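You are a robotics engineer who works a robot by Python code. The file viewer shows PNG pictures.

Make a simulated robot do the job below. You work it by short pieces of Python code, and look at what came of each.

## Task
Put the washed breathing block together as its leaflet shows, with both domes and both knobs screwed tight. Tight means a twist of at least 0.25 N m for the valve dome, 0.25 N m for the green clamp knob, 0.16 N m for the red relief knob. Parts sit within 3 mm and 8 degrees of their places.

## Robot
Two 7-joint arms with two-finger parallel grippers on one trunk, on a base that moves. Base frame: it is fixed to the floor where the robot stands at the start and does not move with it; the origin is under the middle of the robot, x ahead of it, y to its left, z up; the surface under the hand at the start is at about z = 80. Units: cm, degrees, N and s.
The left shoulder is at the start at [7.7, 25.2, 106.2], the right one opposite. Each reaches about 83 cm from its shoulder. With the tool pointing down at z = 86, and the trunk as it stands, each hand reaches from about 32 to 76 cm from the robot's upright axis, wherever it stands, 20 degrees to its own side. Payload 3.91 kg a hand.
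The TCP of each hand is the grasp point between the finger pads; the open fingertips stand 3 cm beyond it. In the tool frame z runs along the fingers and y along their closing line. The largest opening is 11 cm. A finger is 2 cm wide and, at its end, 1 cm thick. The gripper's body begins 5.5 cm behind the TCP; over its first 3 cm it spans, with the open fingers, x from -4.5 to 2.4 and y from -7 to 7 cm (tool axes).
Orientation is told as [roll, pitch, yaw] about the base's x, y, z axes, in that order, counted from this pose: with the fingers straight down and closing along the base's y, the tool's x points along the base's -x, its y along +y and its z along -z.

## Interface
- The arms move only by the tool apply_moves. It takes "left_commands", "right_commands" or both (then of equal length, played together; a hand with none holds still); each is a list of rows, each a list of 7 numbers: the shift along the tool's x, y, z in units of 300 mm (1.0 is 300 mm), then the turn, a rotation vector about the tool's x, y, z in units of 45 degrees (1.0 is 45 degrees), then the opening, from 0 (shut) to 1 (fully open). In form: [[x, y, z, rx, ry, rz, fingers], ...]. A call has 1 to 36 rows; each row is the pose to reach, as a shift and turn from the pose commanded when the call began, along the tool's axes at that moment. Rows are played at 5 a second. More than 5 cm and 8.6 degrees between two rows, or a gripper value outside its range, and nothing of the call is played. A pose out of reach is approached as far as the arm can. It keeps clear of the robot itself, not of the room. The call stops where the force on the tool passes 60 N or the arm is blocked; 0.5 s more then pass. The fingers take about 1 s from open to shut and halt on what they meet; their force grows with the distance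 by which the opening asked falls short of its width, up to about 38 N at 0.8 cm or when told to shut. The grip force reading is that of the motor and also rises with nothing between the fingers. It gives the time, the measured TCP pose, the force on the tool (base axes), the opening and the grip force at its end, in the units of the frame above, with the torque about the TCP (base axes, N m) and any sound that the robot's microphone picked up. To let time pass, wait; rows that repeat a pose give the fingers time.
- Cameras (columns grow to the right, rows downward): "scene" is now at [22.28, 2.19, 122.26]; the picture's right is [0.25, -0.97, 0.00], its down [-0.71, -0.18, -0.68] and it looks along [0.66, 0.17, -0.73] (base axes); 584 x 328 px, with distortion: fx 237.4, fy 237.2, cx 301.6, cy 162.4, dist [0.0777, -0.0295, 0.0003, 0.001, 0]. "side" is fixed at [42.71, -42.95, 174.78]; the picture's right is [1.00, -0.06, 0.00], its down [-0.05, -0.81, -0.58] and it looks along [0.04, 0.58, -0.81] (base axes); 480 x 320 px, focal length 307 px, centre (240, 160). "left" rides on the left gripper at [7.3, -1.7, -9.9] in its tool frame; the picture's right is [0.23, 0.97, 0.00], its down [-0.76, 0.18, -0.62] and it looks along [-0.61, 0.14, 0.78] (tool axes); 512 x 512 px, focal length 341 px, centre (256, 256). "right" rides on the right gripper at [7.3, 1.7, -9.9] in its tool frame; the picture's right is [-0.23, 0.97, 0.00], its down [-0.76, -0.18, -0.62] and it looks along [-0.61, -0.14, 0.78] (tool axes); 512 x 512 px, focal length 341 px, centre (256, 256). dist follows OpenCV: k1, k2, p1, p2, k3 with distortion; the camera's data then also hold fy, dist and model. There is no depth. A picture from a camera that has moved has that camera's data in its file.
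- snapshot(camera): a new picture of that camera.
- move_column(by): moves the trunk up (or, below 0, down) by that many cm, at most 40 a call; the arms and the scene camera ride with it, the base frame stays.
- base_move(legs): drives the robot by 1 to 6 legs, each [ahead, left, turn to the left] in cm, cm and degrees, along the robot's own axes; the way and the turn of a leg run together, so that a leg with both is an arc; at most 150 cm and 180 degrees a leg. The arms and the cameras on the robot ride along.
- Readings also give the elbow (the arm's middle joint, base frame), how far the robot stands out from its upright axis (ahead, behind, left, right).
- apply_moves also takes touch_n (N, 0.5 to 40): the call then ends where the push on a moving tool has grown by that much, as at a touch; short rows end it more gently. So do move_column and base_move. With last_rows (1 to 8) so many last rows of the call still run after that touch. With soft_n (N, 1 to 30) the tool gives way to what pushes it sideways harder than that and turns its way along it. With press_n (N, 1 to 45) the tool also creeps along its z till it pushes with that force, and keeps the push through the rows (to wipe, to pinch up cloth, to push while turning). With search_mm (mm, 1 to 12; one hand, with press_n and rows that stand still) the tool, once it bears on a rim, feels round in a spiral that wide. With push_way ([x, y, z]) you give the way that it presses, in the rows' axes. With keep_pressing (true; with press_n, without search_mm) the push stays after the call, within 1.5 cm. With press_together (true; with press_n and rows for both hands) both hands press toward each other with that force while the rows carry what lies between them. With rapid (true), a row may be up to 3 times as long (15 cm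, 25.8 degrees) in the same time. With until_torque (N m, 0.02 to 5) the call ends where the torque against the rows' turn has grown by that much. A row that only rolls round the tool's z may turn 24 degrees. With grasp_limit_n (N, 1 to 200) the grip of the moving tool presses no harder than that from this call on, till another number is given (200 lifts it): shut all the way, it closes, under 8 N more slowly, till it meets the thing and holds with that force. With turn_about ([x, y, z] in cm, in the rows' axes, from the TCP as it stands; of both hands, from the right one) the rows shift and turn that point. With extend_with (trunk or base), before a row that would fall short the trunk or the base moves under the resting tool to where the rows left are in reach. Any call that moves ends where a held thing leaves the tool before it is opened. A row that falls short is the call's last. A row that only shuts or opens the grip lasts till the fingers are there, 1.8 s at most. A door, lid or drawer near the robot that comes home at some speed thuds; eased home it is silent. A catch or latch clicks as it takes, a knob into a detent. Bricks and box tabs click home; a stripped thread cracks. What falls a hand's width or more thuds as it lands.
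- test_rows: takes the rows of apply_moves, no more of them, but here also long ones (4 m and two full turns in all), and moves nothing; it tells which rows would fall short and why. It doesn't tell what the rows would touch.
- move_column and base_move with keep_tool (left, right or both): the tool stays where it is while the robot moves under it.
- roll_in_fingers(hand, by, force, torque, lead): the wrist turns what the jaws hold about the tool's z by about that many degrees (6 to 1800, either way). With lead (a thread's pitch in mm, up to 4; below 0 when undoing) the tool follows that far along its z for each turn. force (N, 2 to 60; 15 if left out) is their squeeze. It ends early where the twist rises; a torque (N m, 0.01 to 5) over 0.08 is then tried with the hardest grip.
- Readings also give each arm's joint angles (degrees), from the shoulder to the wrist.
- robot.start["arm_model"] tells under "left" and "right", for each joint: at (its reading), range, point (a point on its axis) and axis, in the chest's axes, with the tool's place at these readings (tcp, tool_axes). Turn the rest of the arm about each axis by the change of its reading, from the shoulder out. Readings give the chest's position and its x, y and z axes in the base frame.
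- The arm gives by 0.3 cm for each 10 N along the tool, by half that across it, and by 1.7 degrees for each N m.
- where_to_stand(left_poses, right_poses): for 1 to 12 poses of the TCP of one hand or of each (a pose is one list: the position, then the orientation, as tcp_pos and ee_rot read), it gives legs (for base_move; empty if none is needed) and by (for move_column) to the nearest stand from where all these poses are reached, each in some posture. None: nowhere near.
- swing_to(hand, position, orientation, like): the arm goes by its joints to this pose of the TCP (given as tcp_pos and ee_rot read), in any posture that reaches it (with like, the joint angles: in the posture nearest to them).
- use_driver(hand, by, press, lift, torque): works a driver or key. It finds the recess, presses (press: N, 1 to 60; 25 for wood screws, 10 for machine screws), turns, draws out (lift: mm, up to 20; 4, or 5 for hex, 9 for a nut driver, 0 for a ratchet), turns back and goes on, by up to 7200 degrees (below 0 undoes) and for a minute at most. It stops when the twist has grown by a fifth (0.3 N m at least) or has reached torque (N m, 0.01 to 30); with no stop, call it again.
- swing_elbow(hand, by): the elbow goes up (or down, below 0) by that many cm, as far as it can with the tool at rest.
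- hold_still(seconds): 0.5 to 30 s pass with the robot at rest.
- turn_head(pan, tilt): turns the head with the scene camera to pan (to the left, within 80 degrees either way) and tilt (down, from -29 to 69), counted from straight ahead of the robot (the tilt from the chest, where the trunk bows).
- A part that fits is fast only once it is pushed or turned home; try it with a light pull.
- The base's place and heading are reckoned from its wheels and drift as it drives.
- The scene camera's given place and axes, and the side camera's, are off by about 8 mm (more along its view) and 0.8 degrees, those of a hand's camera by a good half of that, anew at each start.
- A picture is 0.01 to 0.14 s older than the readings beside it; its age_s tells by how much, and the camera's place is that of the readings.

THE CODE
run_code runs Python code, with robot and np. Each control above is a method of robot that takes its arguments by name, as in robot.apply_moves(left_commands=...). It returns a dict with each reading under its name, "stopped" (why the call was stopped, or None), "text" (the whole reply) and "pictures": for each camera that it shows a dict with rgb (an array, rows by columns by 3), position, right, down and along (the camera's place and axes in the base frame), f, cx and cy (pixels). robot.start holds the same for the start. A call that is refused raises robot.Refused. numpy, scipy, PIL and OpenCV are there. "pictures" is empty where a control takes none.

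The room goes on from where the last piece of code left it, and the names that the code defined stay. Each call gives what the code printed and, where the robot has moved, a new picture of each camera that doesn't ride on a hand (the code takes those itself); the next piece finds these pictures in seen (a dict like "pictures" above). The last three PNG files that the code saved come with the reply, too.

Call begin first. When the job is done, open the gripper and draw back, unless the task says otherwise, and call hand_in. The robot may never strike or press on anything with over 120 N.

Request:
begin()

```text
The code runs in /workdir/runs/start0.
clock: 0.0
left_tcp_pos: [44.33, 26.8, 107.99]
left_ee_rot: [0.0, 0.1, 0.0]
left_wrist_force: [-0.3, -0.2, -0.1]
left_ft_torque: [-0.03, -0.04, 0.04]
left_gripper_width: 11.02
left_grip_force: 0.0
left_joint angles: [137.2, 52.4, -71.3, 109.0, -69.8, 115.2, -117.4]
left_elbow: [29.26, 49.85, 112.85]
right_tcp_pos: [34.99, -10.85, 108.41]
right_ee_rot: [0.0, 0.0, 0.0]
right_wrist_force: [-0.3, 0.3, 0.4]
right_ft_torque: [0.02, 0.02, 0.01]
right_gripper_width: 10.99
right_grip_force: 0.1
right_joint angles: [132.3, 27.1, -58.8, 119.8, -62.2, 115.2, -78.4]
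right_elbow: [37.8, -38.0, 112.88]
trunk travel left (down, up): [-32.5, 18.9]
robot x, y, heading: [-0.03, 0.08, 0.2]
stands out: [49.3, 31.1, 57.3, 45.4]
chest position: [6.09, -0.03, 107.28]
chest axes: [[0.8457, 0.0, -0.5337], [0.0, 1.0, 0.0], [0.5337, 0.0, 0.8457]]
head pan, tilt: [14.6, 46.9]
at 0 s; pictures: scene, side
```

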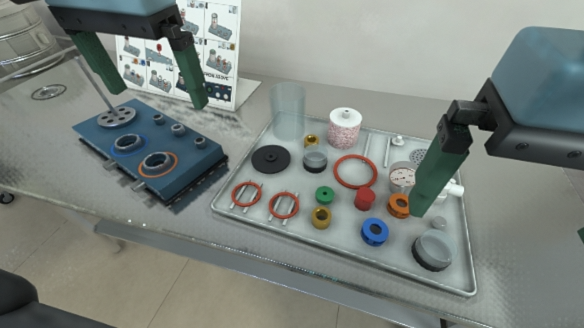

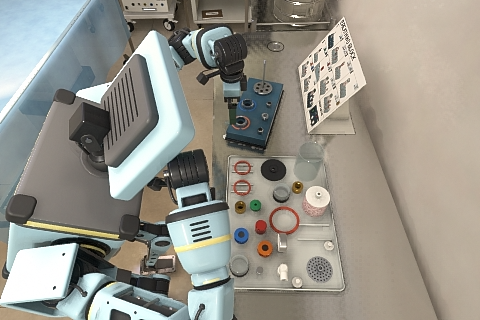

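```python
import numpy as np, json
from PIL import Image
print(robot.start.keys())
print(robot.start["arm_model"])
print(robot.start["text"])
for c in ["left","right"]:
    r=robot.snapshot(camera=c)
    p=r["pictures"][c]
    print({k:v for k,v in p.items() if k!='rgb'})
    Image.fromarray(p["rgb"]).save(f"{c}.png")
print(r["text"])
import os; print(os.listdir('.'))
```

```text
dict_keys(['stopped', 'text', 'clock', 'left_tcp_pos', 'left_ee_rot', 'left_wrist_force', 'left_ft_torque', 'left_gripper_width', 'left_grip_force', 'left_joint angles', 'left_elbow', 'right_tcp_pos', 'right_ee_rot', 'right_wrist_force', 'right_ft_torque', 'right_gripper_width', 'right_grip_force', 'right_joint angles', 'right_elbow', 'trunk travel left (down, up)', 'robot x, y, heading', 'stands out', 'chest position', 'chest axes', 'head pan, tilt', 'pictures', 'arm_model'])
{'left': {'at': [137.16, 52.4, -71.26, 108.96, -69.83, 115.16, -117.35], 'range': [[-66.0, 170.0], [-23.0, 147.0], [-147.0, 147.0], [2.0, 144.0], [-164.0, 164.0], [-115.0, 115.0], [-172.0, 172.0]], 'point': [[2.0, 18.2, 0.0], [2.0, 25.2, 0.0], [6.14, 33.11, 4.47], [16.63, 49.83, 17.2], [19.3, 43.62, 24.93], [21.91, 26.83, 37.08], [24.85, 26.83, 32.43]], 'axis': [[0.0, -1.0, 0.0], [-0.7333, 0.0, 0.6799], [-0.4149, -0.7923, -0.4474], [0.8675, -0.1961, -0.4572], [-0.1249, 0.8038, -0.5816], [0.7512, 0.4596, 0.4739], [-0.5336, 0.0001, 0.8457]], 'slides': [False, False, False, False, False, False, False], 'tcp': [32.05, 26.82, 21.01], 'tool_axes': [[-0.8457, -0.0001, -0.5336], [-0.0001, 1.0, -0.0002], [0.5336, -0.0001, -0.8457]]}, 'right': {'at': [132.28, 27.06, -58.77, 119.81, -62.24, 115.16, -78.39], 'range': [[-66.0, 170.0], [-23.0, 147.0], [-147.0, 147.0], [2.0, 144.0], [-164.0, 164.0], [-115.0, 115.0], [-172.0, 172.0]], 'point':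 [[2.0, -18.2, 0.0], [2.0, -25.2, 0.0], [8.58, -29.74, 5.98], [23.74, -38.05, 21.88], [21.63, -29.38, 26.97], [13.68, -10.86, 32.45], [16.62, -10.86, 27.8]], 'axis': [[0.0, -1.0, 0.0], [0.6728, 0.0, -0.7398], [0.6589, -0.4549, 0.5992], [-0.7498, -0.4617, 0.474], [-0.3805, 0.8869, 0.262], [-0.8283, -0.2008, -0.5231], [0.5341, -0.0006, -0.8454]], 'slides': [False, False, False, False, False, False, False], 'tcp': [23.83, -10.87, 16.38], 'tool_axes': [[-0.8454, 0.0003, -0.5341], [0.0006, 1.0, -0.0003], [0.5341, -0.0006, -0.8454]]}}
clock: 0.0
left_tcp_pos: [44.33, 26.8, 107.99]
left_ee_rot: [0.0, 0.1, 0.0]
left_wrist_force: [-0.3, -0.2, -0.1]
left_ft_torque: [-0.03, -0.04, 0.04]
left_gripper_width: 11.02
left_grip_force: 0.0
left_joint angles: [137.2, 52.4, -71.3, 109.0, -69.8, 115.2, -117.4]
left_elbow: [29.26, 49.85, 112.85]
right_tcp_pos: [34.99, -10.85, 108.41]
right_ee_rot: [0.0, 0.0, 0.0]
right_wrist_force: [-0.3, 0.3, 0.4]
right_ft_torque: [0.02, 0.02, 0.01]
right_gripper_width: 10.99
right_grip_force: 0.1
right_joint angles: [132.3, 27.1, -58.8, 119.8, -62.2, 115.2, -78.4]
right_elbow: [37.8, -38.0, 112.88]
trunk travel left (down, up): [-32.5, 18.9]
robot x, y, heading: [-0.03, 0.08, 0.2]
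stands out: [49.3, 31.1, 57.3, 45.4]
chest position: [6.09, -0.03, 107.28]
chest axes: [[0.8457, 0.0, -0.5337], [0.0, 1.0, 0.0], [0.5337, 0.0, 0.8457]]
head pan, tilt: [14.6, 46.9]
{'position': array([ 37.05,  25.07, 117.83]), 'right': array([-2.279e-01,  9.737e-01, -5.000e-04]), 'down': array([0.762 , 0.1787, 0.6225]), 'along': array([ 0.6062,  0.1415, -0.7827]), 'f': 341.3, 'cx': 256.0, 'cy': 256.0, 'age_s': 0.047}
{'position': array([ 27.61,  -9.24, 118.22]), 'right': array([ 0.2285,  0.9736, -0.0016]), 'down': array([ 0.7621, -0.1777,  0.6226]), 'along': array([ 0.6058, -0.1434, -0.7826]), 'f': 341.3, 'cx': 256.0, 'cy': 256.0, 'age_s': 0.044}
taken
['now.json', '.link', '.new', '.mark', '.shown', 'printed.txt', 'left.png', 'pics', 'right.png']
at 0 s; pictures: left.png, right.png
```

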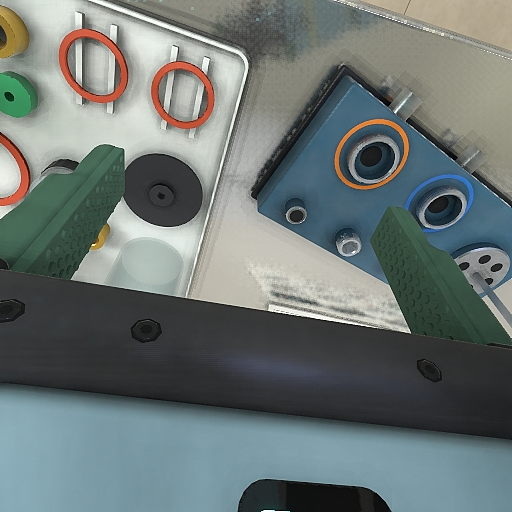

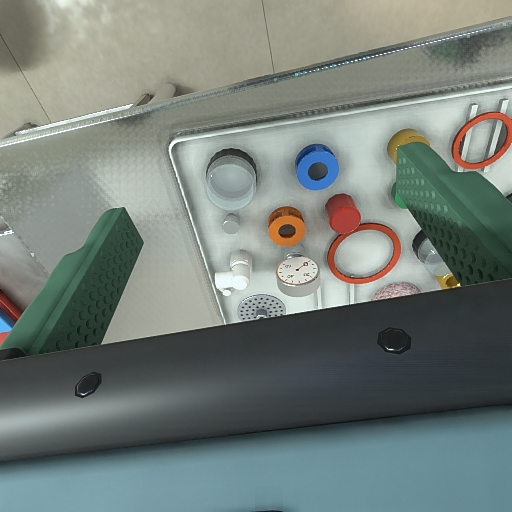

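```python
import numpy as np, cv2, time, pickle
from PIL import Image, ImageDraw
from scipy.spatial.transform import Rotation as Rot
np.set_printoptions(precision=2, suppress=True)
R0=np.diag([-1.,1.,-1.])
def rpy2R(rpy): return Rot.from_euler('xyz',rpy,degrees=True).as_matrix()@R0
def R2rpy(R): return Rot.from_matrix(R@R0).as_euler('xyz',degrees=True)
S=dict(robot.start)
def upd(r):
    for k,v in r.items():
        if k not in('pictures',): S[k]=v
    return r
def pose(h): return np.array(S[h+'_tcp_pos'],float), rpy2R(S[h+'_ee_rot'])
def ray(p,u,v):
    if 'dist' in p and p['dist'] is not None:
        K=np.array([[p['f'],0,p['cx']],[0,p.get('fy',p['f']),p['cy']],[0,0,1]])
        x,y=cv2.undistortPoints(np.array([[[u,v]]],float),K,np.array(p['dist'],float))[0,0]
    else:
        x=(u-p['cx'])/p['f']; y=(v-p['cy'])/p['f']
    d=np.array(p['along'])+x*np.array(p['right'])+y*np.array(p['down'])
    return np.array(p['position'],float), d/np.linalg.norm(d)
def onz(p,u,v,z):
    o,d=ray(p,u,v); return o+d*(z-o[2])/d[2]
def tri(obs):
    A=np.zeros((3,3));b=np.zeros(3);L=[]
    for p,u,v in obs:
        o,d=ray(p,u,v);M=np.eye(3)-np.outer(d,d);A+=M;b+=M@o;L.append((o,M))
    X=np.linalg.solve(A,b)
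    return X,[round(float(np.linalg.norm(M@(X-o))),2) for o,M in L]
def proj(p,X):
    X=np.atleast_2d(np.array(X,float))-np.array(p['position'])
    c=np.stack([X@np.array(p['right']),X@np.array(p['down']),X@np.array(p['along'])],1)
    x=c[:,0]/c[:,2];y=c[:,1]/c[:,2]
    if 'dist' in p and p['dist'] is not None:
        k1,k2,p1,p2,k3=p['dist'];r2=x*x+y*y;k=1+k1*r2+k2*r2*r2+k3*r2**3
        x,y=x*k+2*p1*x*y+p2*(r2+2*x*x), y*k+p1*(r2+2*y*y)+2*p2*x*y
    return np.stack([p['cx']+p['f']*x,p['cy']+p.get('fy',p['f'])*y],1)
PICS={}
def snap(c,name=None,save=True,scale=1):
    r=robot.snapshot(camera=c);p=dict(r['pictures'][c])
    if c in('left','right'):
        p['tcp']=np.array(S[c+'_tcp_pos']);p['rot']=np.array(S[c+'_ee_rot']);p['w']=S[c+'_gripper_width']
    p['cam']=c
    if name:
        PICS[name]=p
        if save:
            im=Image.fromarray(p['rgb'])
            if scale!=1: im=im.resize((int(im.width*scale),int(im.height*scale)),Image.BICUBIC)
            im.save(name+'.png')
    return p
def crop(p,box,scale,name,rot=0):
    im=Image.fromarray(p['rgb']).crop(box); im=im.resize((int(im.width*scale),int(im.height*scale)),Image.BICUBIC)
    if rot: im=im.rotate(rot,expand=True)
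    im.save(name+'.png')
r=upd(robot.turn_head(pan=30,tilt=28))
print(r['text'], r['pictures'].keys())
p=snap('scene','sc1',scale=2)
print({k:v for k,v in p.items() if k!='rgb'})
q=snap('side','sd1',scale=2)
print({k:v for k,v in q.items() if k!='rgb'})
```

```text
clock: 1.2
left_tcp_pos: [44.33, 26.81, 107.99]
left_ee_rot: [0.0, 0.1, 0.0]
left_wrist_force: [-0.4, -0.4, -0.6]
left_ft_torque: [0.0, -0.01, 0.0]
left_gripper_width: 11.02
left_grip_force: 0.0
left_joint angles: [137.2, 52.4, -71.3, 109.0, -69.8, 115.2, -117.4]
left_elbow: [29.26, 49.85, 112.85]
right_tcp_pos: [34.99, -10.85, 108.41]
right_ee_rot: [0.0, 0.0, 0.0]
right_wrist_force: [0.3, -0.3, -1.0]
right_ft_torque: [0.02, 0.01, -0.02]
right_gripper_width: 10.99
right_grip_force: 0.1
right_joint angles: [132.3, 27.1, -58.8, 119.8, -62.2, 115.2, -78.4]
right_elbow: [37.8, -38.0, 112.88]
trunk travel left (down, up): [-32.5, 18.9]
robot x, y, heading: [-0.03, 0.08, 0.2]
stands out: [49.3, 31.1, 57.3, 45.4]
chest position: [6.09, -0.03, 107.28]
chest axes: [[0.8457, 0.0, -0.5336], [0.0, 1.0, 0.0], [0.5336, 0.0, 0.8457]]
head pan, tilt: [29.9, 28.1] dict_keys([])
{'position': array([ 22.57,   5.01, 125.35]), 'right': array([ 0.5 , -0.87,  0.  ]), 'down': array([-0.41, -0.24, -0.88]), 'along': array([ 0.76,  0.44, -0.47]), 'f': 237.4, 'cx': 301.6, 'cy': 162.4, 'fy': 237.2, 'dist': array([ 0.08, -0.03,  0.  ,  0.  ,  0.  ]), 'model': 'radial', 'age_s': 0.021, 'cam': 'scene'}
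{'position': array([ 42.71, -42.95, 174.78]), 'right': array([ 1.  , -0.06,  0.  ]), 'down': array([-0.05, -0.81, -0.58]), 'along': array([ 0.04,  0.58, -0.81]), 'f': 307.2, 'cx': 240.0, 'cy': 160.0, 'age_s': 0.024, 'cam': 'side'}
at 1 s; pictures: scene, side, sc1.png, sd1.png
```

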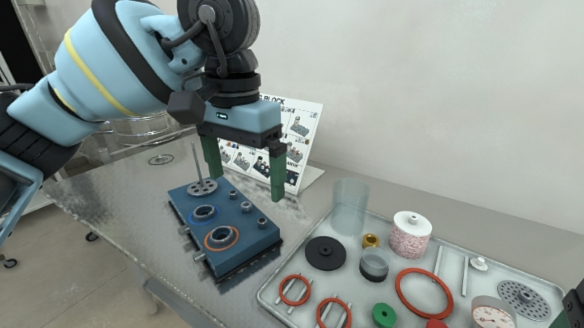

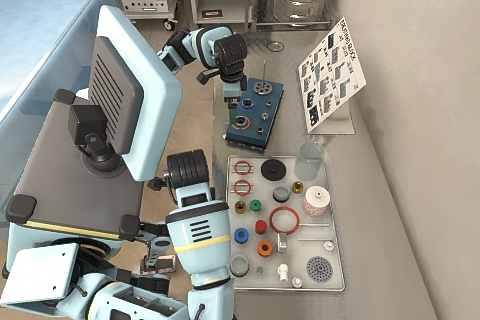

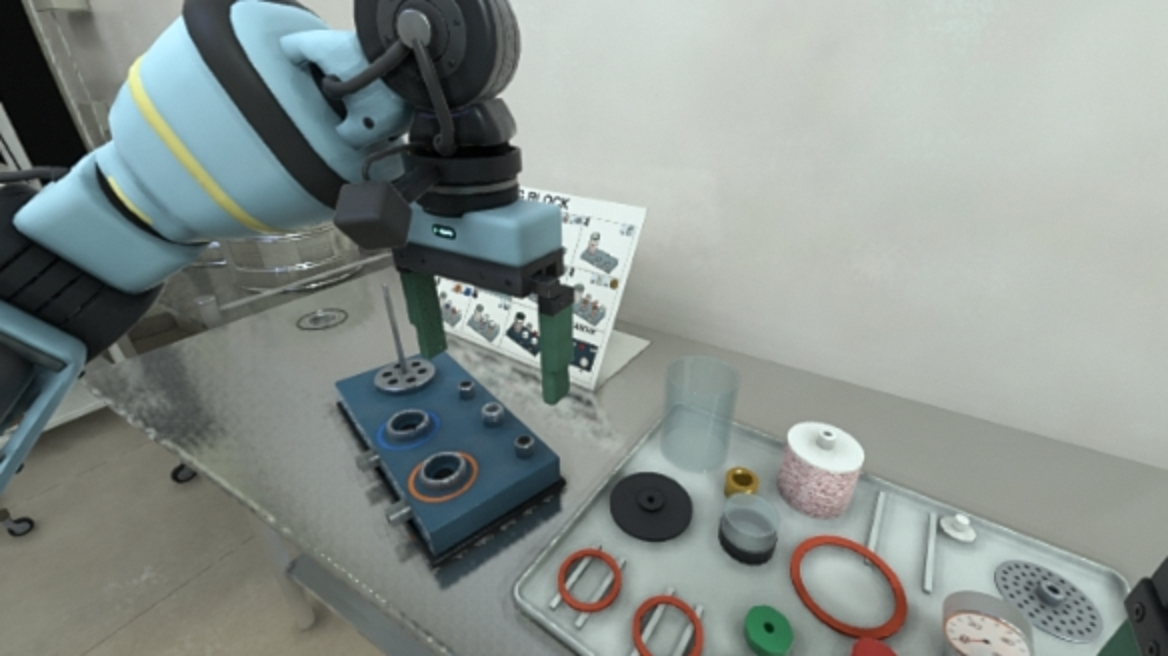

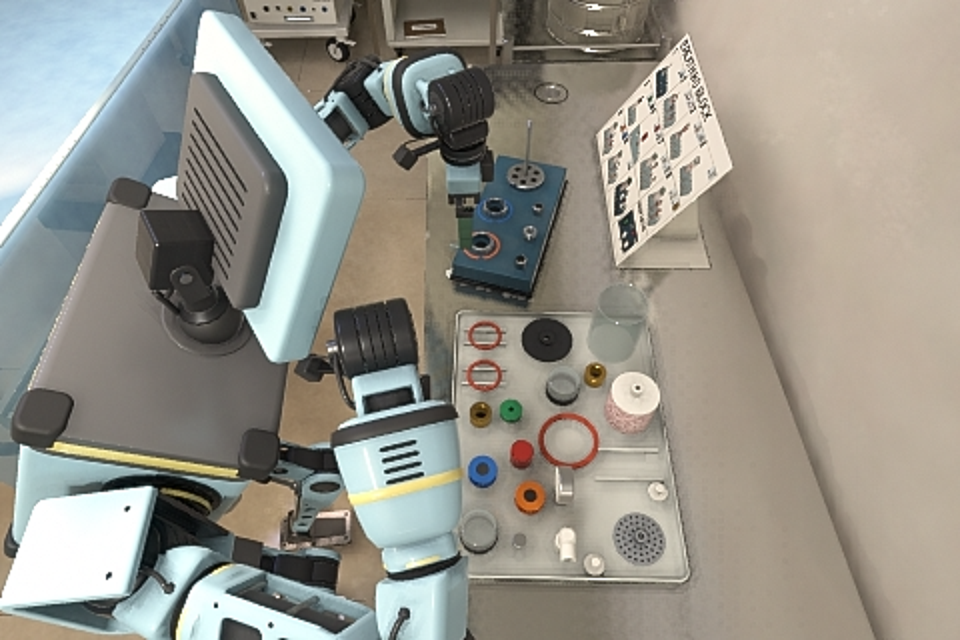

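```python
p=PICS['sc1'];q=PICS['sd1']
print('BR',tri([(p,595/2,390/2),(q,615/2,265/2)]))
print('TR',tri([(p,646/2,208/2),(q,733/2,167/2)]))
print('BL',onz(q,596/2,135/2,80))
print('rod top',tri([(p,386/2,287/2),(q,529/2,121/2)]))
print('orange',tri([(p,444/2,466/2),(q,483/2,241/2)]))
print('blue',tri([(p,408/2,421/2),(q,495/2,207/2)]))
print('plate',tri([(p,405/2,374/2),(q,525/2,176/2)]))
print('black',tri([(p,651/2,497/2),(q,547/2,337/2)]))
print('white',tri([(p,828/2,433/2),(q,637/2,387/2)]))
print('green',tri([(p,769/2,627/2),(q,511/2,410/2)]))
print('glass top',tri([(p,703/2,378/2),(q,622/2,303/2)]))
```

```text
BR (array([74.93, 36.35, 80.7 ]), [0.44, 0.44])
TR (array([ 90.2 ,  35.75, 105.91]), [0.67, 0.67])
BL [78.24 77.36 80.  ]
rod top (array([58.39, 57.76, 99.95]), [0.45, 0.45])
orange (array([48.48, 40.22, 85.5 ]), [0.52, 0.52])
blue (array([51.41, 49.12, 86.1 ]), [0.68, 0.68])
plate (array([58.49, 58.13, 85.99]), [0.66, 0.66])
black (array([59.08, 19.39, 81.64]), [0.6, 0.6])
white (array([70.85,  3.84, 89.24]), [0.52, 0.52])
green (array([51.22,  4.72, 81.9 ]), [0.55, 0.55])
glass top (array([70.7 , 18.42, 91.81]), [0.29, 0.29])
at 1 s; pictures: none, as the robot has not moved
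```

```python
G={'left':1.0,'right':1.0}
def brief(r,hs=('left','right')):
    s=f"t={r['clock']} stopped={r['stopped']}"
    for h in hs:
        s+=f"\n {h}: pos={r[h+'_tcp_pos']} rot={r[h+'_ee_rot']} F={r[h+'_wrist_force']} T={r[h+'_ft_torque']} w={r[h+'_gripper_width']} gf={r[h+'_grip_force']} q={r[h+'_joint angles']}"
    std=set(robot.start.keys())
    for k in r:
        if k not in std: s+=f"\n {k}: {r[k]}"
    print(s)
def mkrows(h,wps,step=4.0,rstep=7.5,g=None,p0=None,Rs=None):
    """wps: list of (pos,R) in base frame; rows relative to present pose"""
    P0,Rr=pose(h)
    if p0 is not None: P0=np.array(p0,float)
    if Rs is not None: Rr=Rs
    rows=[];Pa,Ra=P0,Rr
    g=G[h] if g is None else g
    for Pb,Rb in wps:
        Pb=Pa if Pb is None else np.array(Pb,float); Rb=Ra if Rb is None else Rb
        rv=Rot.from_matrix(Ra.T@Rb).as_rotvec()
        n=max(1,int(np.ceil(np.linalg.norm(Pb-Pa)/step-1e-6)),int(np.ceil(np.degrees(np.linalg.norm(rv))/rstep-1e-6)))
        for i in range(1,n+1):
            P=Pa+(Pb-Pa)*i/n; Ri=Ra@Rot.from_rotvec(rv*i/n).as_matrix()
            d=Rr.T@(P-P0)/30; w=np.degrees(Rot.from_matrix(Rr.T@Ri).as_rotvec())/45
            rows.append([float(x) for x in (*d,*w,g)])
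        Pa,Ra=Pb,Rb
    return rows
def asR(rot):
    if rot is None: return None
    rot=np.array(rot,float)
    return rot if rot.shape==(3,3) else rpy2R(rot)
def test(h,pos,rot=None):
    rows=mkrows(h,[(pos,asR(rot))],step=10,rstep=20)
    r=robot.test_rows(**{h+'_commands':rows}); print(r['text']); return r
def move(h,pos=None,rot=None,step=3.5,rstep=7.5,g=None,quiet=False,**kw):
    if g is not None: G[h]=g
    Rt=asR(rot)
    if Rt is None: Rt=pose(h)[1]
    if pos is None: pos=pose(h)[0]
    for it in range(8):
        rows=mkrows(h,[(pos,Rt)],step,rstep)
        r=upd(robot.apply_moves(**{h+'_commands':rows[:36]},**kw))
        if r['stopped'] or len(rows)<=36: break
    if not quiet or r['stopped']: brief(r,(h,))
    return r
test('left',[64,58,112],[0,-40,0])
```

```text
left hand would fall short: row 4 (row 4: joint 7 at its end (1 is at the shoulder); short by 5.5 cm and 6.0 degrees; another posture of the arm reaches the last pose; with extend_with the robot looks for a place from which the rows are in reach)
at 1 s; pictures: scene, side
```

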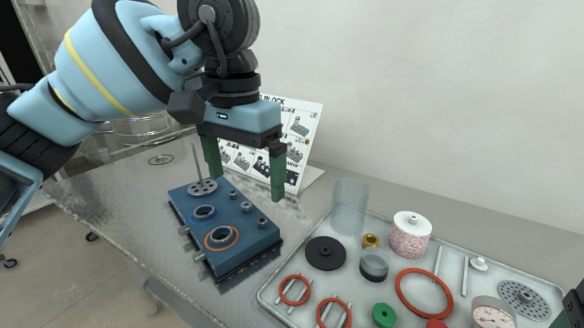

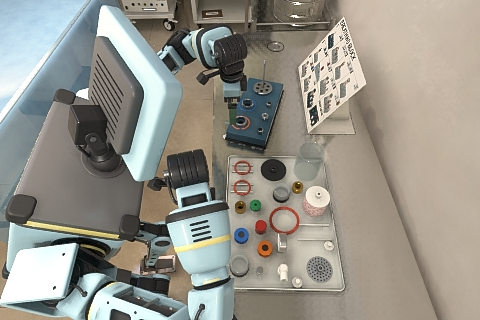

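```python
AM=robot.start['arm_model']
def fk(h,q,chest=None,allpts=False):
    m=AM[h]
    cp=np.array(S['chest position'],float); ca=np.array(S['chest axes'],float).T
    if chest is not None: cp,ca=chest
    Rr=np.eye(3);t=np.zeros(3);pts=[]
    for i in range(7):
        a=np.array(m['axis'][i]);a=a/np.linalg.norm(a);p=np.array(m['point'][i])
        pts.append(cp+ca@(Rr@p+t))
        Ri=Rot.from_rotvec(a*np.radians(q[i]-m['at'][i])).as_matrix()
        t=Rr@(p-Ri@p)+t; Rr=Rr@Ri
    P=cp+ca@(Rr@np.array(m['tcp'])+t); R=ca@Rr@np.array(m['tool_axes']).T
    return (P,R,np.array(pts)) if allpts else (P,R)
for h in('left','right'):
    P,R,pts=fk(h,S[h+'_joint angles'],allpts=True);print(P,R2rpy(R));print(pts)
for rot in ([0,-40,0],[0,-40,20],[0,-40,-20],[0,-30,0]):
    print(rot); test('left',[64,58,112],rot)
```

```text
[ 44.38  26.79 107.95] [ 0.06  0.03 -0.08]
[[  7.78  18.17 106.21]
 [  7.78  25.17 106.21]
 [ 13.67  33.08 107.79]
 [ 29.33  49.8  112.97]
 [ 35.71  43.58 118.08]
 [ 44.39  26.78 126.95]
 [ 44.39  26.79 121.45]]
[ 34.99 -10.93 108.42] [-0.1  -0.01 -0.04]
[[  7.78 -18.23 106.21]
 [  7.78 -25.23 106.21]
 [ 16.53 -29.78 107.76]
 [ 37.83 -38.1  113.12]
 [ 38.77 -29.43 118.55]
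 [ 34.99 -10.9  127.42]
 [ 34.99 -10.91 121.92]]
[0, -40, 0]
left hand would fall short: row 4 (row 4: joint 7 at its end (1 is at the shoulder); short by 5.5 cm and 6.0 degrees; another posture of the arm reaches the last pose; with extend_with the robot looks for a place from which the rows are in reach)
[0, -40, 20]
every row is in reach
[0, -40, -20]
left hand would fall short: row 3, 4 (row 3: joint 7 at its end (1 is at the shoulder); short by 4.7 cm and 6.0 degrees; another posture of the arm reaches the last pose; with extend_with the robot looks for a place from which the rows are in reach)
[0, -30, 0]
left hand would fall short: row 4 (row 4: joint 7 at its end (1 is at the shoulder); short by 7.4 cm and 6.0 degrees; another posture of the arm reaches the last pose; with extend_with the robot looks for a place from which the rows are in reach)
at 1 s; pictures: scene, side
```

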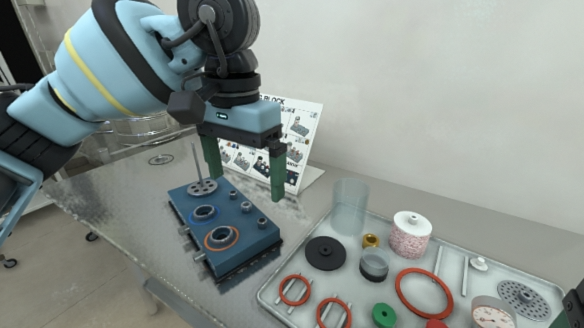

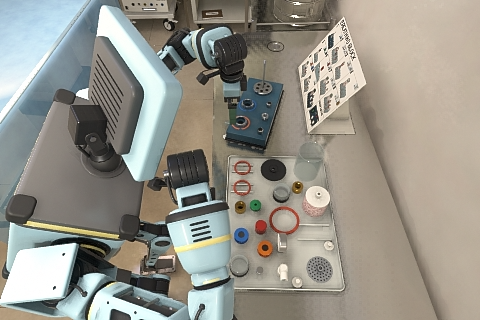

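```python
move('left',[62,50,113],[0,-42,15])
p=snap('left','lf1',save=False)
crop(p,(0,0,512,330),2.5,'lf1',rot=180)
```

```text
t=3.6 stopped=None
 left: pos=[61.76, 49.92, 112.84] rot=[0.2, -42.0, 14.9] F=[-0.5, 0.5, 0.0] T=[0.0, 0.0, 0.02] w=11.02 gf=0.0 q=[139.8, 64.8, -78.1, 84.9, -108.6, 83.5, -147.6]
 left joints allow a turn about the tool's z of: [20.0, -320.0]
at 4 s; pictures: scene, side, lf1.png
```

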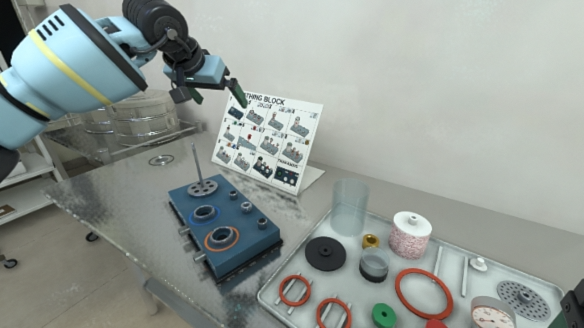

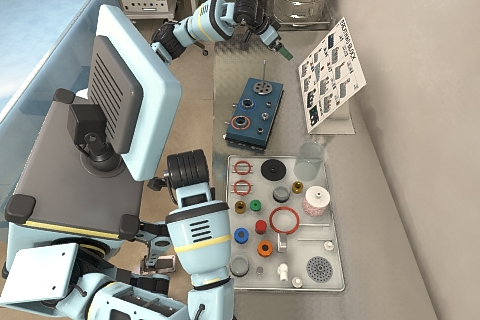

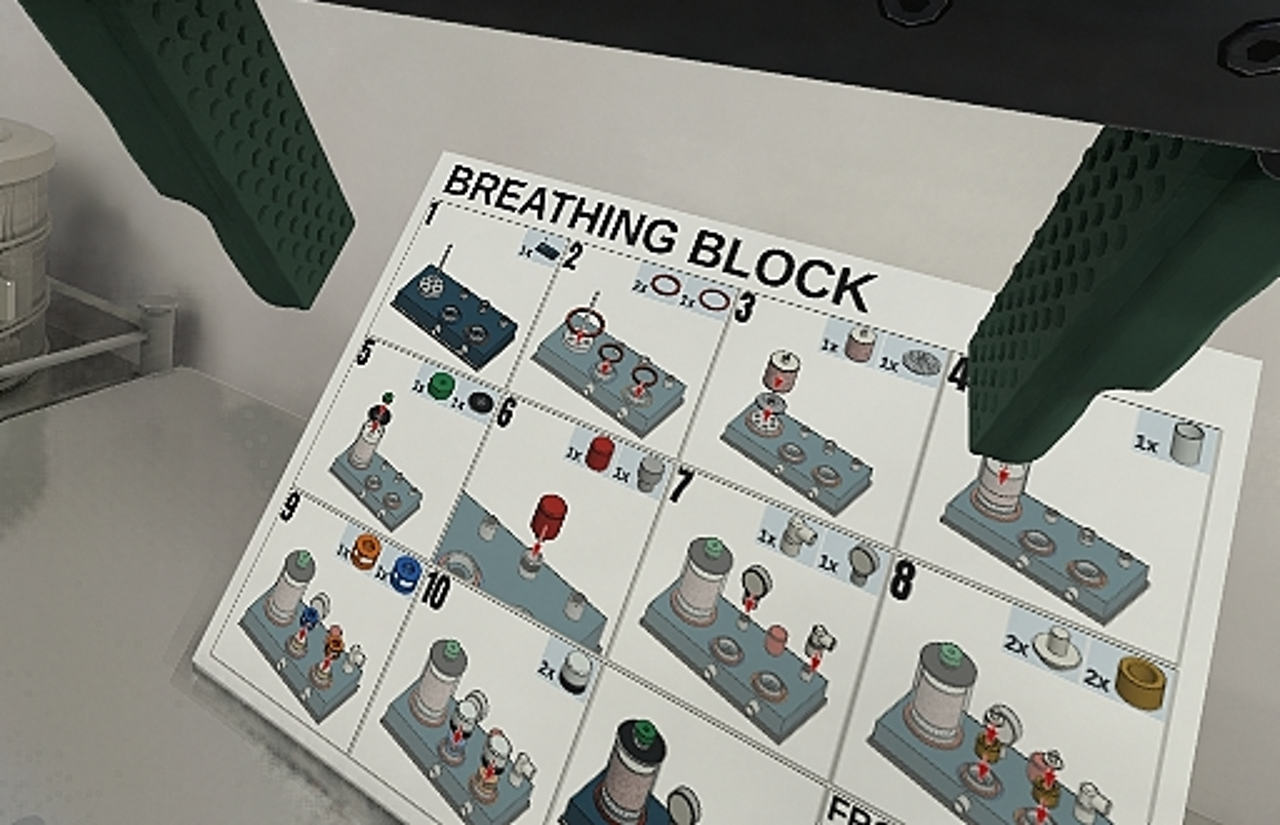

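```python
p=PICS['lf1'];q=PICS['sd1'];sc=snap('scene','sc2',save=False)
def un(x,y): return 512-x/2.5,330-y/2.5
TL=tri([(p,*un(443,151)),(q,688/2,33/2)]);TR=tri([(p,*un(1262,360)),(q,733/2,167/2),(sc,323,104)]);BL=tri([(p,*un(192,663)),(q,596/2,135/2),(sc,211,161)])
print(TL,TR,BL)
TL,TR,BL=TL[0],TR[0],BL[0]
ex=(TR-TL);W=np.linalg.norm(ex);ex/=W; ey=BL-TL; ey-=ex*(ey@ex);H=np.linalg.norm(ey);ey/=H; nz=np.cross(ey,ex)
print(W,H,ex,ey,nz)
def rect(p,x0,x1,y0,y1,s,name=None):
    xs,ys=np.meshgrid(np.arange(x0,x1,1/s),np.arange(y0,y1,1/s))
    X=TL+xs[...,None]*ex+ys[...,None]*ey
    uv=proj(p,X.reshape(-1,3)).reshape(*xs.shape,2).astype(np.float32)
    im=cv2.remap(p['rgb'],uv[...,0],uv[...,1],cv2.INTER_CUBIC)
    if name: Image.fromarray(im).save(name+'.png')
    return im
rect(p,-1,43,-1,31,28,'rect1')
```

```text
(array([ 93.17,  76.59, 106.03]), [0.47, 0.47]) (array([ 89.72,  35.26, 106.4 ]), [0.19, 0.75, 0.79]) (array([77.97, 77.75, 80.57]), [0.13, 0.74, 0.85])
41.48243960823019 29.670336051085755 [-0.08 -1.    0.01] [-0.51  0.04 -0.86] [-0.85  0.08  0.51]
at 4 s; pictures: rect1.png
```

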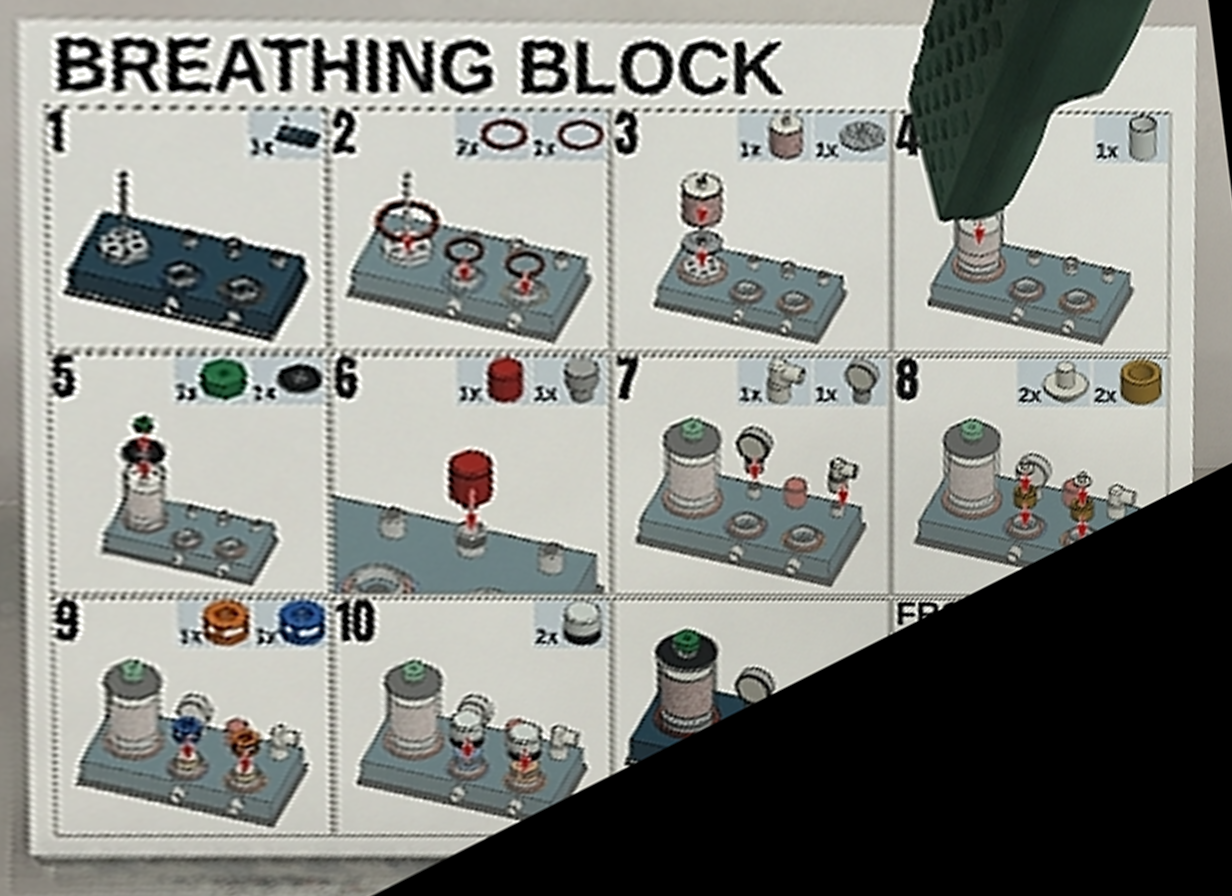

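```python
CAMT={'left':dict(p=np.array([7.3,-1.7,-9.9]),r=np.array([0.23,0.97,0]),d=np.array([-0.76,0.18,-0.62]),a=np.array([-0.61,0.14,0.78])),
      'right':dict(p=np.array([7.3,1.7,-9.9]),r=np.array([-0.23,0.97,0]),d=np.array([-0.76,-0.18,-0.62]),a=np.array([-0.61,-0.14,0.78]))}
def viewpose(h,target,rot,dist,uv=(256,150)):
    c=CAMT[h];R=asR(rot)
    d=c['a']+(uv[0]-256)/341.3*c['r']+(uv[1]-256)/341.3*c['d'];d/=np.linalg.norm(d)
    cam=np.array(target)-R@d*dist
    return cam-R@c['p'],cam
def lp(x,y): return TL+x*ex+y*ey
for (x,y,rot,dist) in [(30,23,[0,-32,8],23),(30,15,[0,-40,8],23),(12,22,[0,-40,22],27),(25,8,[0,-45,12],25)]:
    P,cam=viewpose('left',lp(x,y),rot,dist);R=asR(rot)
    tips=[P+R@np.array([0,s*6,3]) for s in(-1,1)]
    print(x,y,P,cam,[round((t-TL)@nz,1) for t in tips]);test('left',P,rot)
```

```text
30 23 [72.09 46.4  95.83] [ 61.    43.12 100.36] [np.float64(6.7), np.float64(9.0)]
every row is in reach
30 15 [ 74.98  45.95 101.64] [ 63.38  42.6  104.54] [np.float64(7.0), np.float64(9.3)]
every row is in reach
12 22 [70.32 60.63 97.41] [ 59.87  54.57 100.3 ] [np.float64(8.9), np.float64(13.6)]
every row is in reach
25 8 [ 76.67  49.45 107.68] [ 65.13  45.26 109.51] [np.float64(8.5), np.float64(11.6)]
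every row is in reach
at 4 s; pictures: scene, side
```

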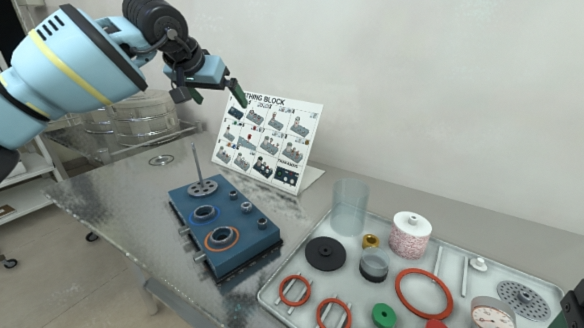

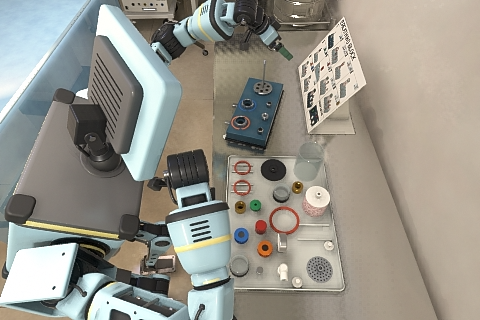

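```python
for i,(x,y,rot,dist) in enumerate([(25,8,[0,-45,12],25),(30,15,[0,-40,8],23),(30,23,[0,-32,8],23)]):
    P,cam=viewpose('left',lp(x,y),rot,dist)
    move('left',P,rot)
    p=snap('left',f'lf{i+2}',save=False)
rect(PICS['lf2'],9,41,2,21,40,'r2')
rect(PICS['lf3'],19,41,10,22,58,'r3')
rect(PICS['lf4'],18,41,18,30,58,'r4')
```

```text
t=5.0 stopped=None
 left: pos=[76.89, 49.82, 107.9] rot=[-0.1, -44.9, 12.1] F=[-0.1, -0.7, 0.1] T=[0.01, -0.01, -0.01] w=11.02 gf=0.0 q=[132.5, 40.3, -77.6, 41.8, -108.9, 64.6, -166.6]
 left joints allow a turn about the tool's z of: [0.0, -340.0]
t=6.0 stopped=None
 left: pos=[75.0, 45.69, 101.44] rot=[0.1, -40.4, 8.0] F=[0.8, 1.4, -0.4] T=[-0.01, -0.01, -0.02] w=11.02 gf=0.0 q=[127.3, 45.4, -80.9, 56.8, -107.7, 64.7, -159.1]
 left joints allow a turn about the tool's z of: [10.0, -340.0]
t=7.0 stopped=None
 left: pos=[72.21, 46.34, 95.77] rot=[-0.4, -32.1, 8.3] F=[0.1, 0.9, -0.5] T=[0.01, -0.02, 0.02] w=11.02 gf=0.0 q=[123.3, 48.8, -81.6, 60.8, -104.8, 68.3, -158.7]
 left joints allow a turn about the tool's z of: [10.0, -340.0]
at 7 s; pictures: scene, side, r2.png, r3.png, r4.png
```

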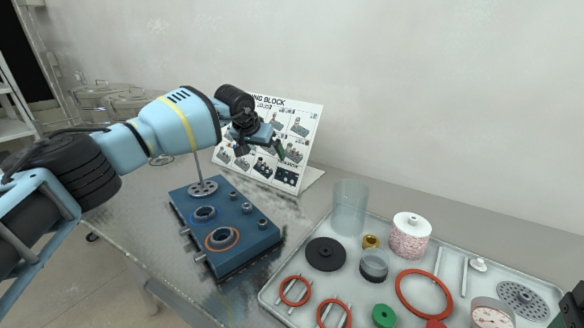

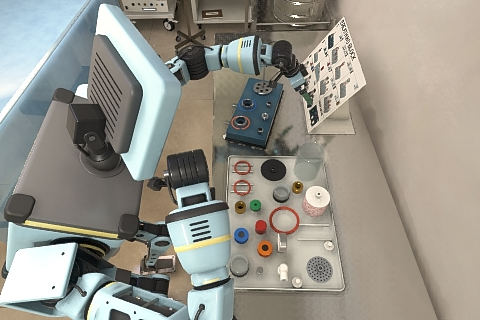

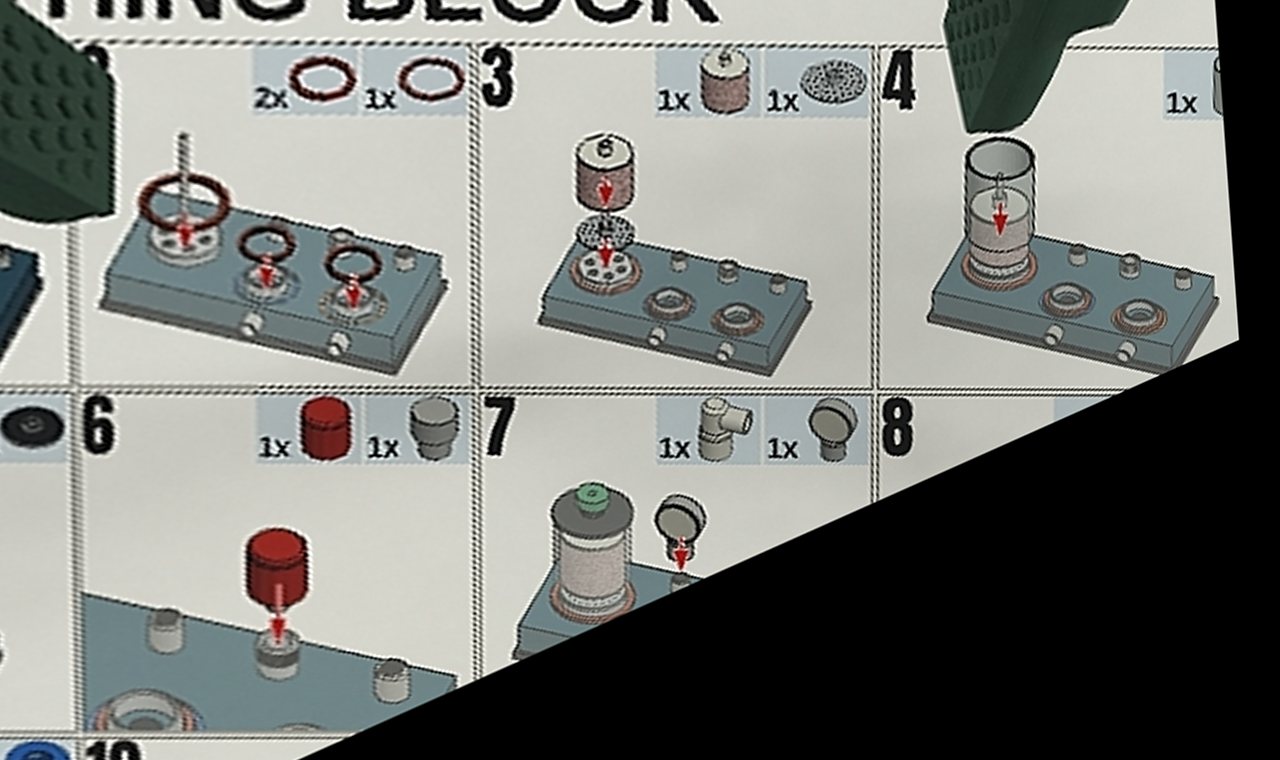

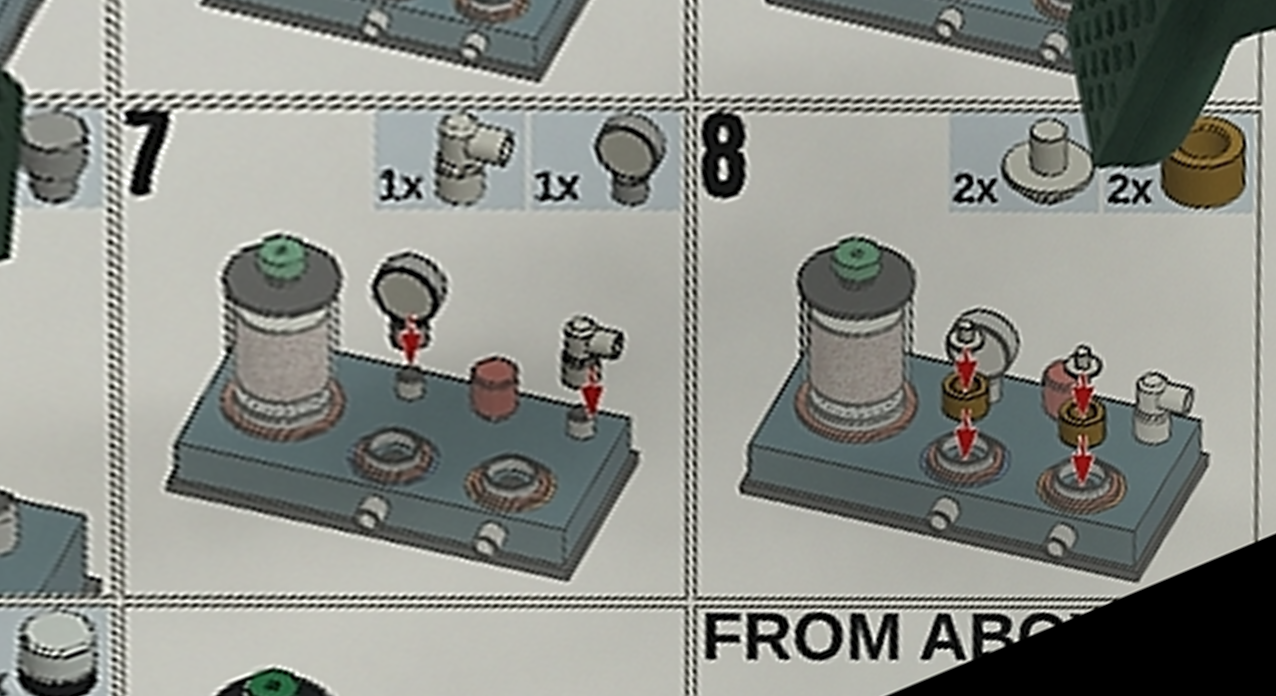

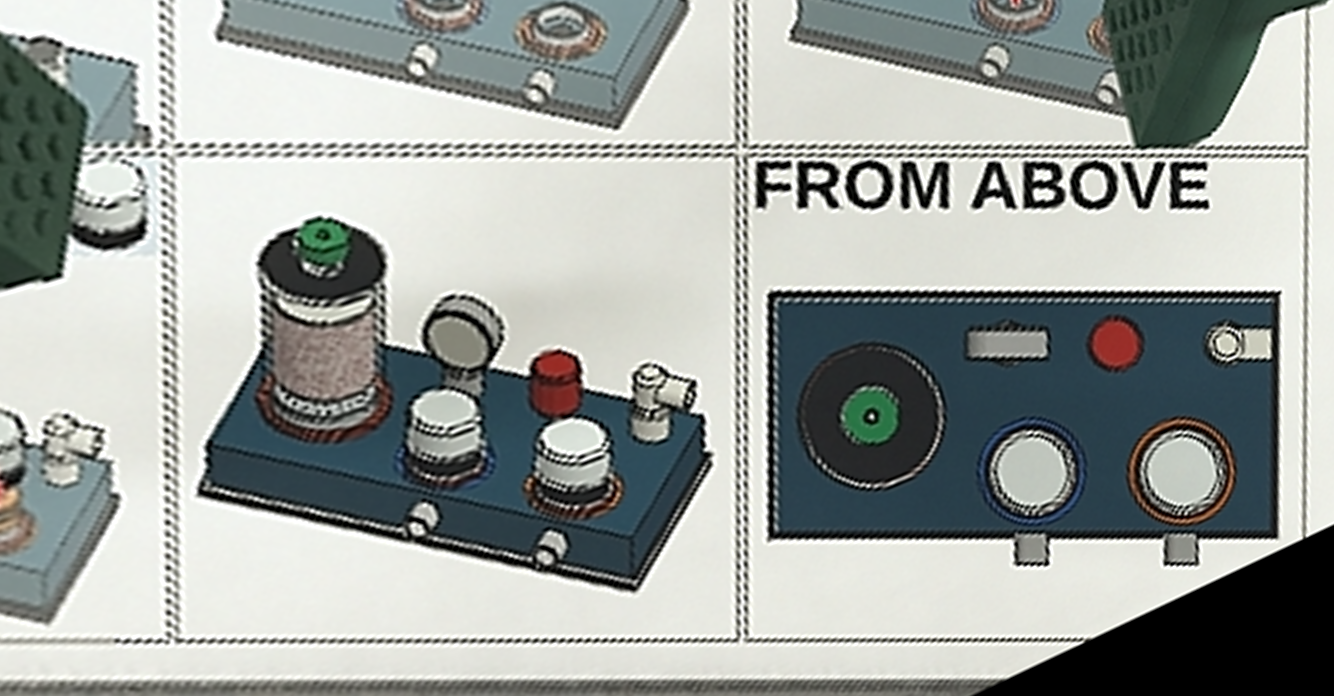

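```python
move('left',[72,46,108],[0,-35,12])
for (x,y,rot,dist) in [(10,17,[0,-32,35],29)]:
    P,cam=viewpose('left',lp(x,y),rot,dist);R=asR(rot)
    tips=[P+R@np.array([0,s*6,3]) for s in(-1,1)]
    print(x,y,P,cam,[round((t-TL)@nz,1) for t in tips])
```

```text
t=8.2 stopped=None
 left: pos=[71.92, 45.9, 108.03] rot=[-0.1, -34.8, 11.8] F=[0.5, -0.4, 0.2] T=[0.0, -0.02, 0.0] w=11.02 gf=0.1 q=[134.9, 44.8, -79.6, 56.2, -106.6, 78.9, -157.8]
 left joints allow a turn about the tool's z of: [10.0, -330.0]
10 17 [ 74.43  60.02 104.39] [ 66.04  52.07 108.92] [np.float64(8.2), np.float64(14.9)]
at 8 s; pictures: scene, side
```

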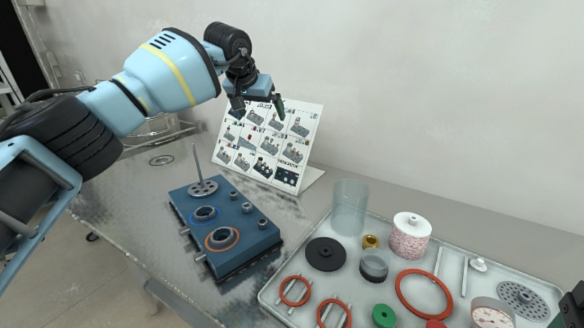

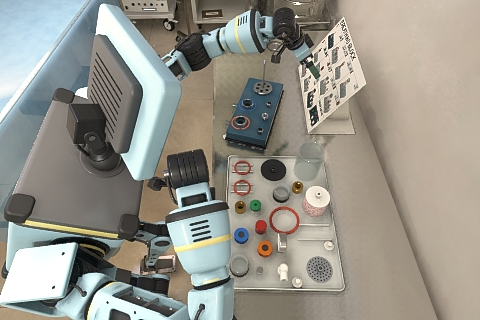

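```python
r=test('left',P,rot)
if 'every row' in r['text']:
    move('left',P,rot)
    p=snap('left','lf5',save=False)
    rect(p,0,22,10,30,50,'r5')
    move('left',[62,45,112],[0,-20,20])
```

```text
left hand would fall short: row 2 (row 2: joint 7 at its end (1 is at the shoulder); short by 4.7 cm and 7.0 degrees; no clear posture reaches the last pose from here; it does with the base 10.0 cm ahead and 0.0 to the left; it does with the tool turned by [17.0, -25.0, 0.0] degrees about the base axes; with extend_with the robot looks for a place from which the rows are in reach)
at 8 s; pictures: scene, side
```

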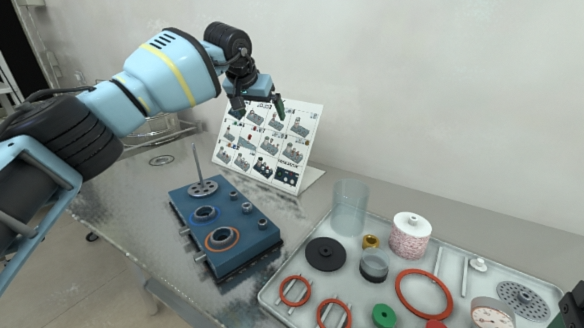

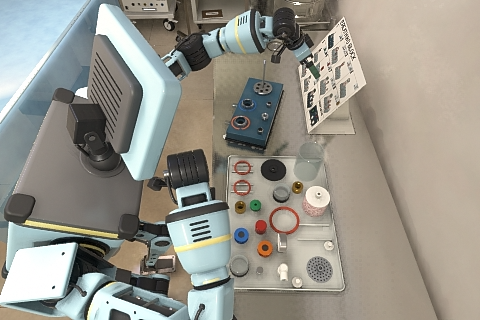

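```python
P,rot=[71,54,101],[0,-40,40]
print(P+asR(rot)@CAMT['left']['p'])
r=test('left',P,rot)
if 'every row' in r['text']:
    move('left',P,rot)
    p=snap('left','lf5',save=False)
    rect(p,0,22,10,30,50,'r5')
    move('left',[66,44,108],[0,-35,25])
```

```text
[ 62.93  45.01 103.89]
every row is in reach
t=9.4 stopped=None
 left: pos=[71.06, 54.12, 101.25] rot=[0.2, -40.1, 40.1] F=[0.8, -0.4, -0.4] T=[-0.01, -0.04, 0.02] w=11.02 gf=0.0 q=[129.2, 49.2, -85.0, 59.0, -122.1, 75.2, -129.0]
 left joints allow a turn about the tool's z of: [40.0, -320.0]
t=10.7 stopped=None
 left: pos=[66.02, 43.98, 107.91] rot=[0.3, -34.9, 24.7] F=[0.8, 0.5, 0.3] T=[-0.04, 0.02, 0.0] w=11.02 gf=0.0 q=[137.3, 52.8, -83.2, 78.6, -111.4, 87.5, -132.2]
 left joints allow a turn about the tool's z of: [40.0, -330.0]
at 11 s; pictures: scene, side, r5.png
```

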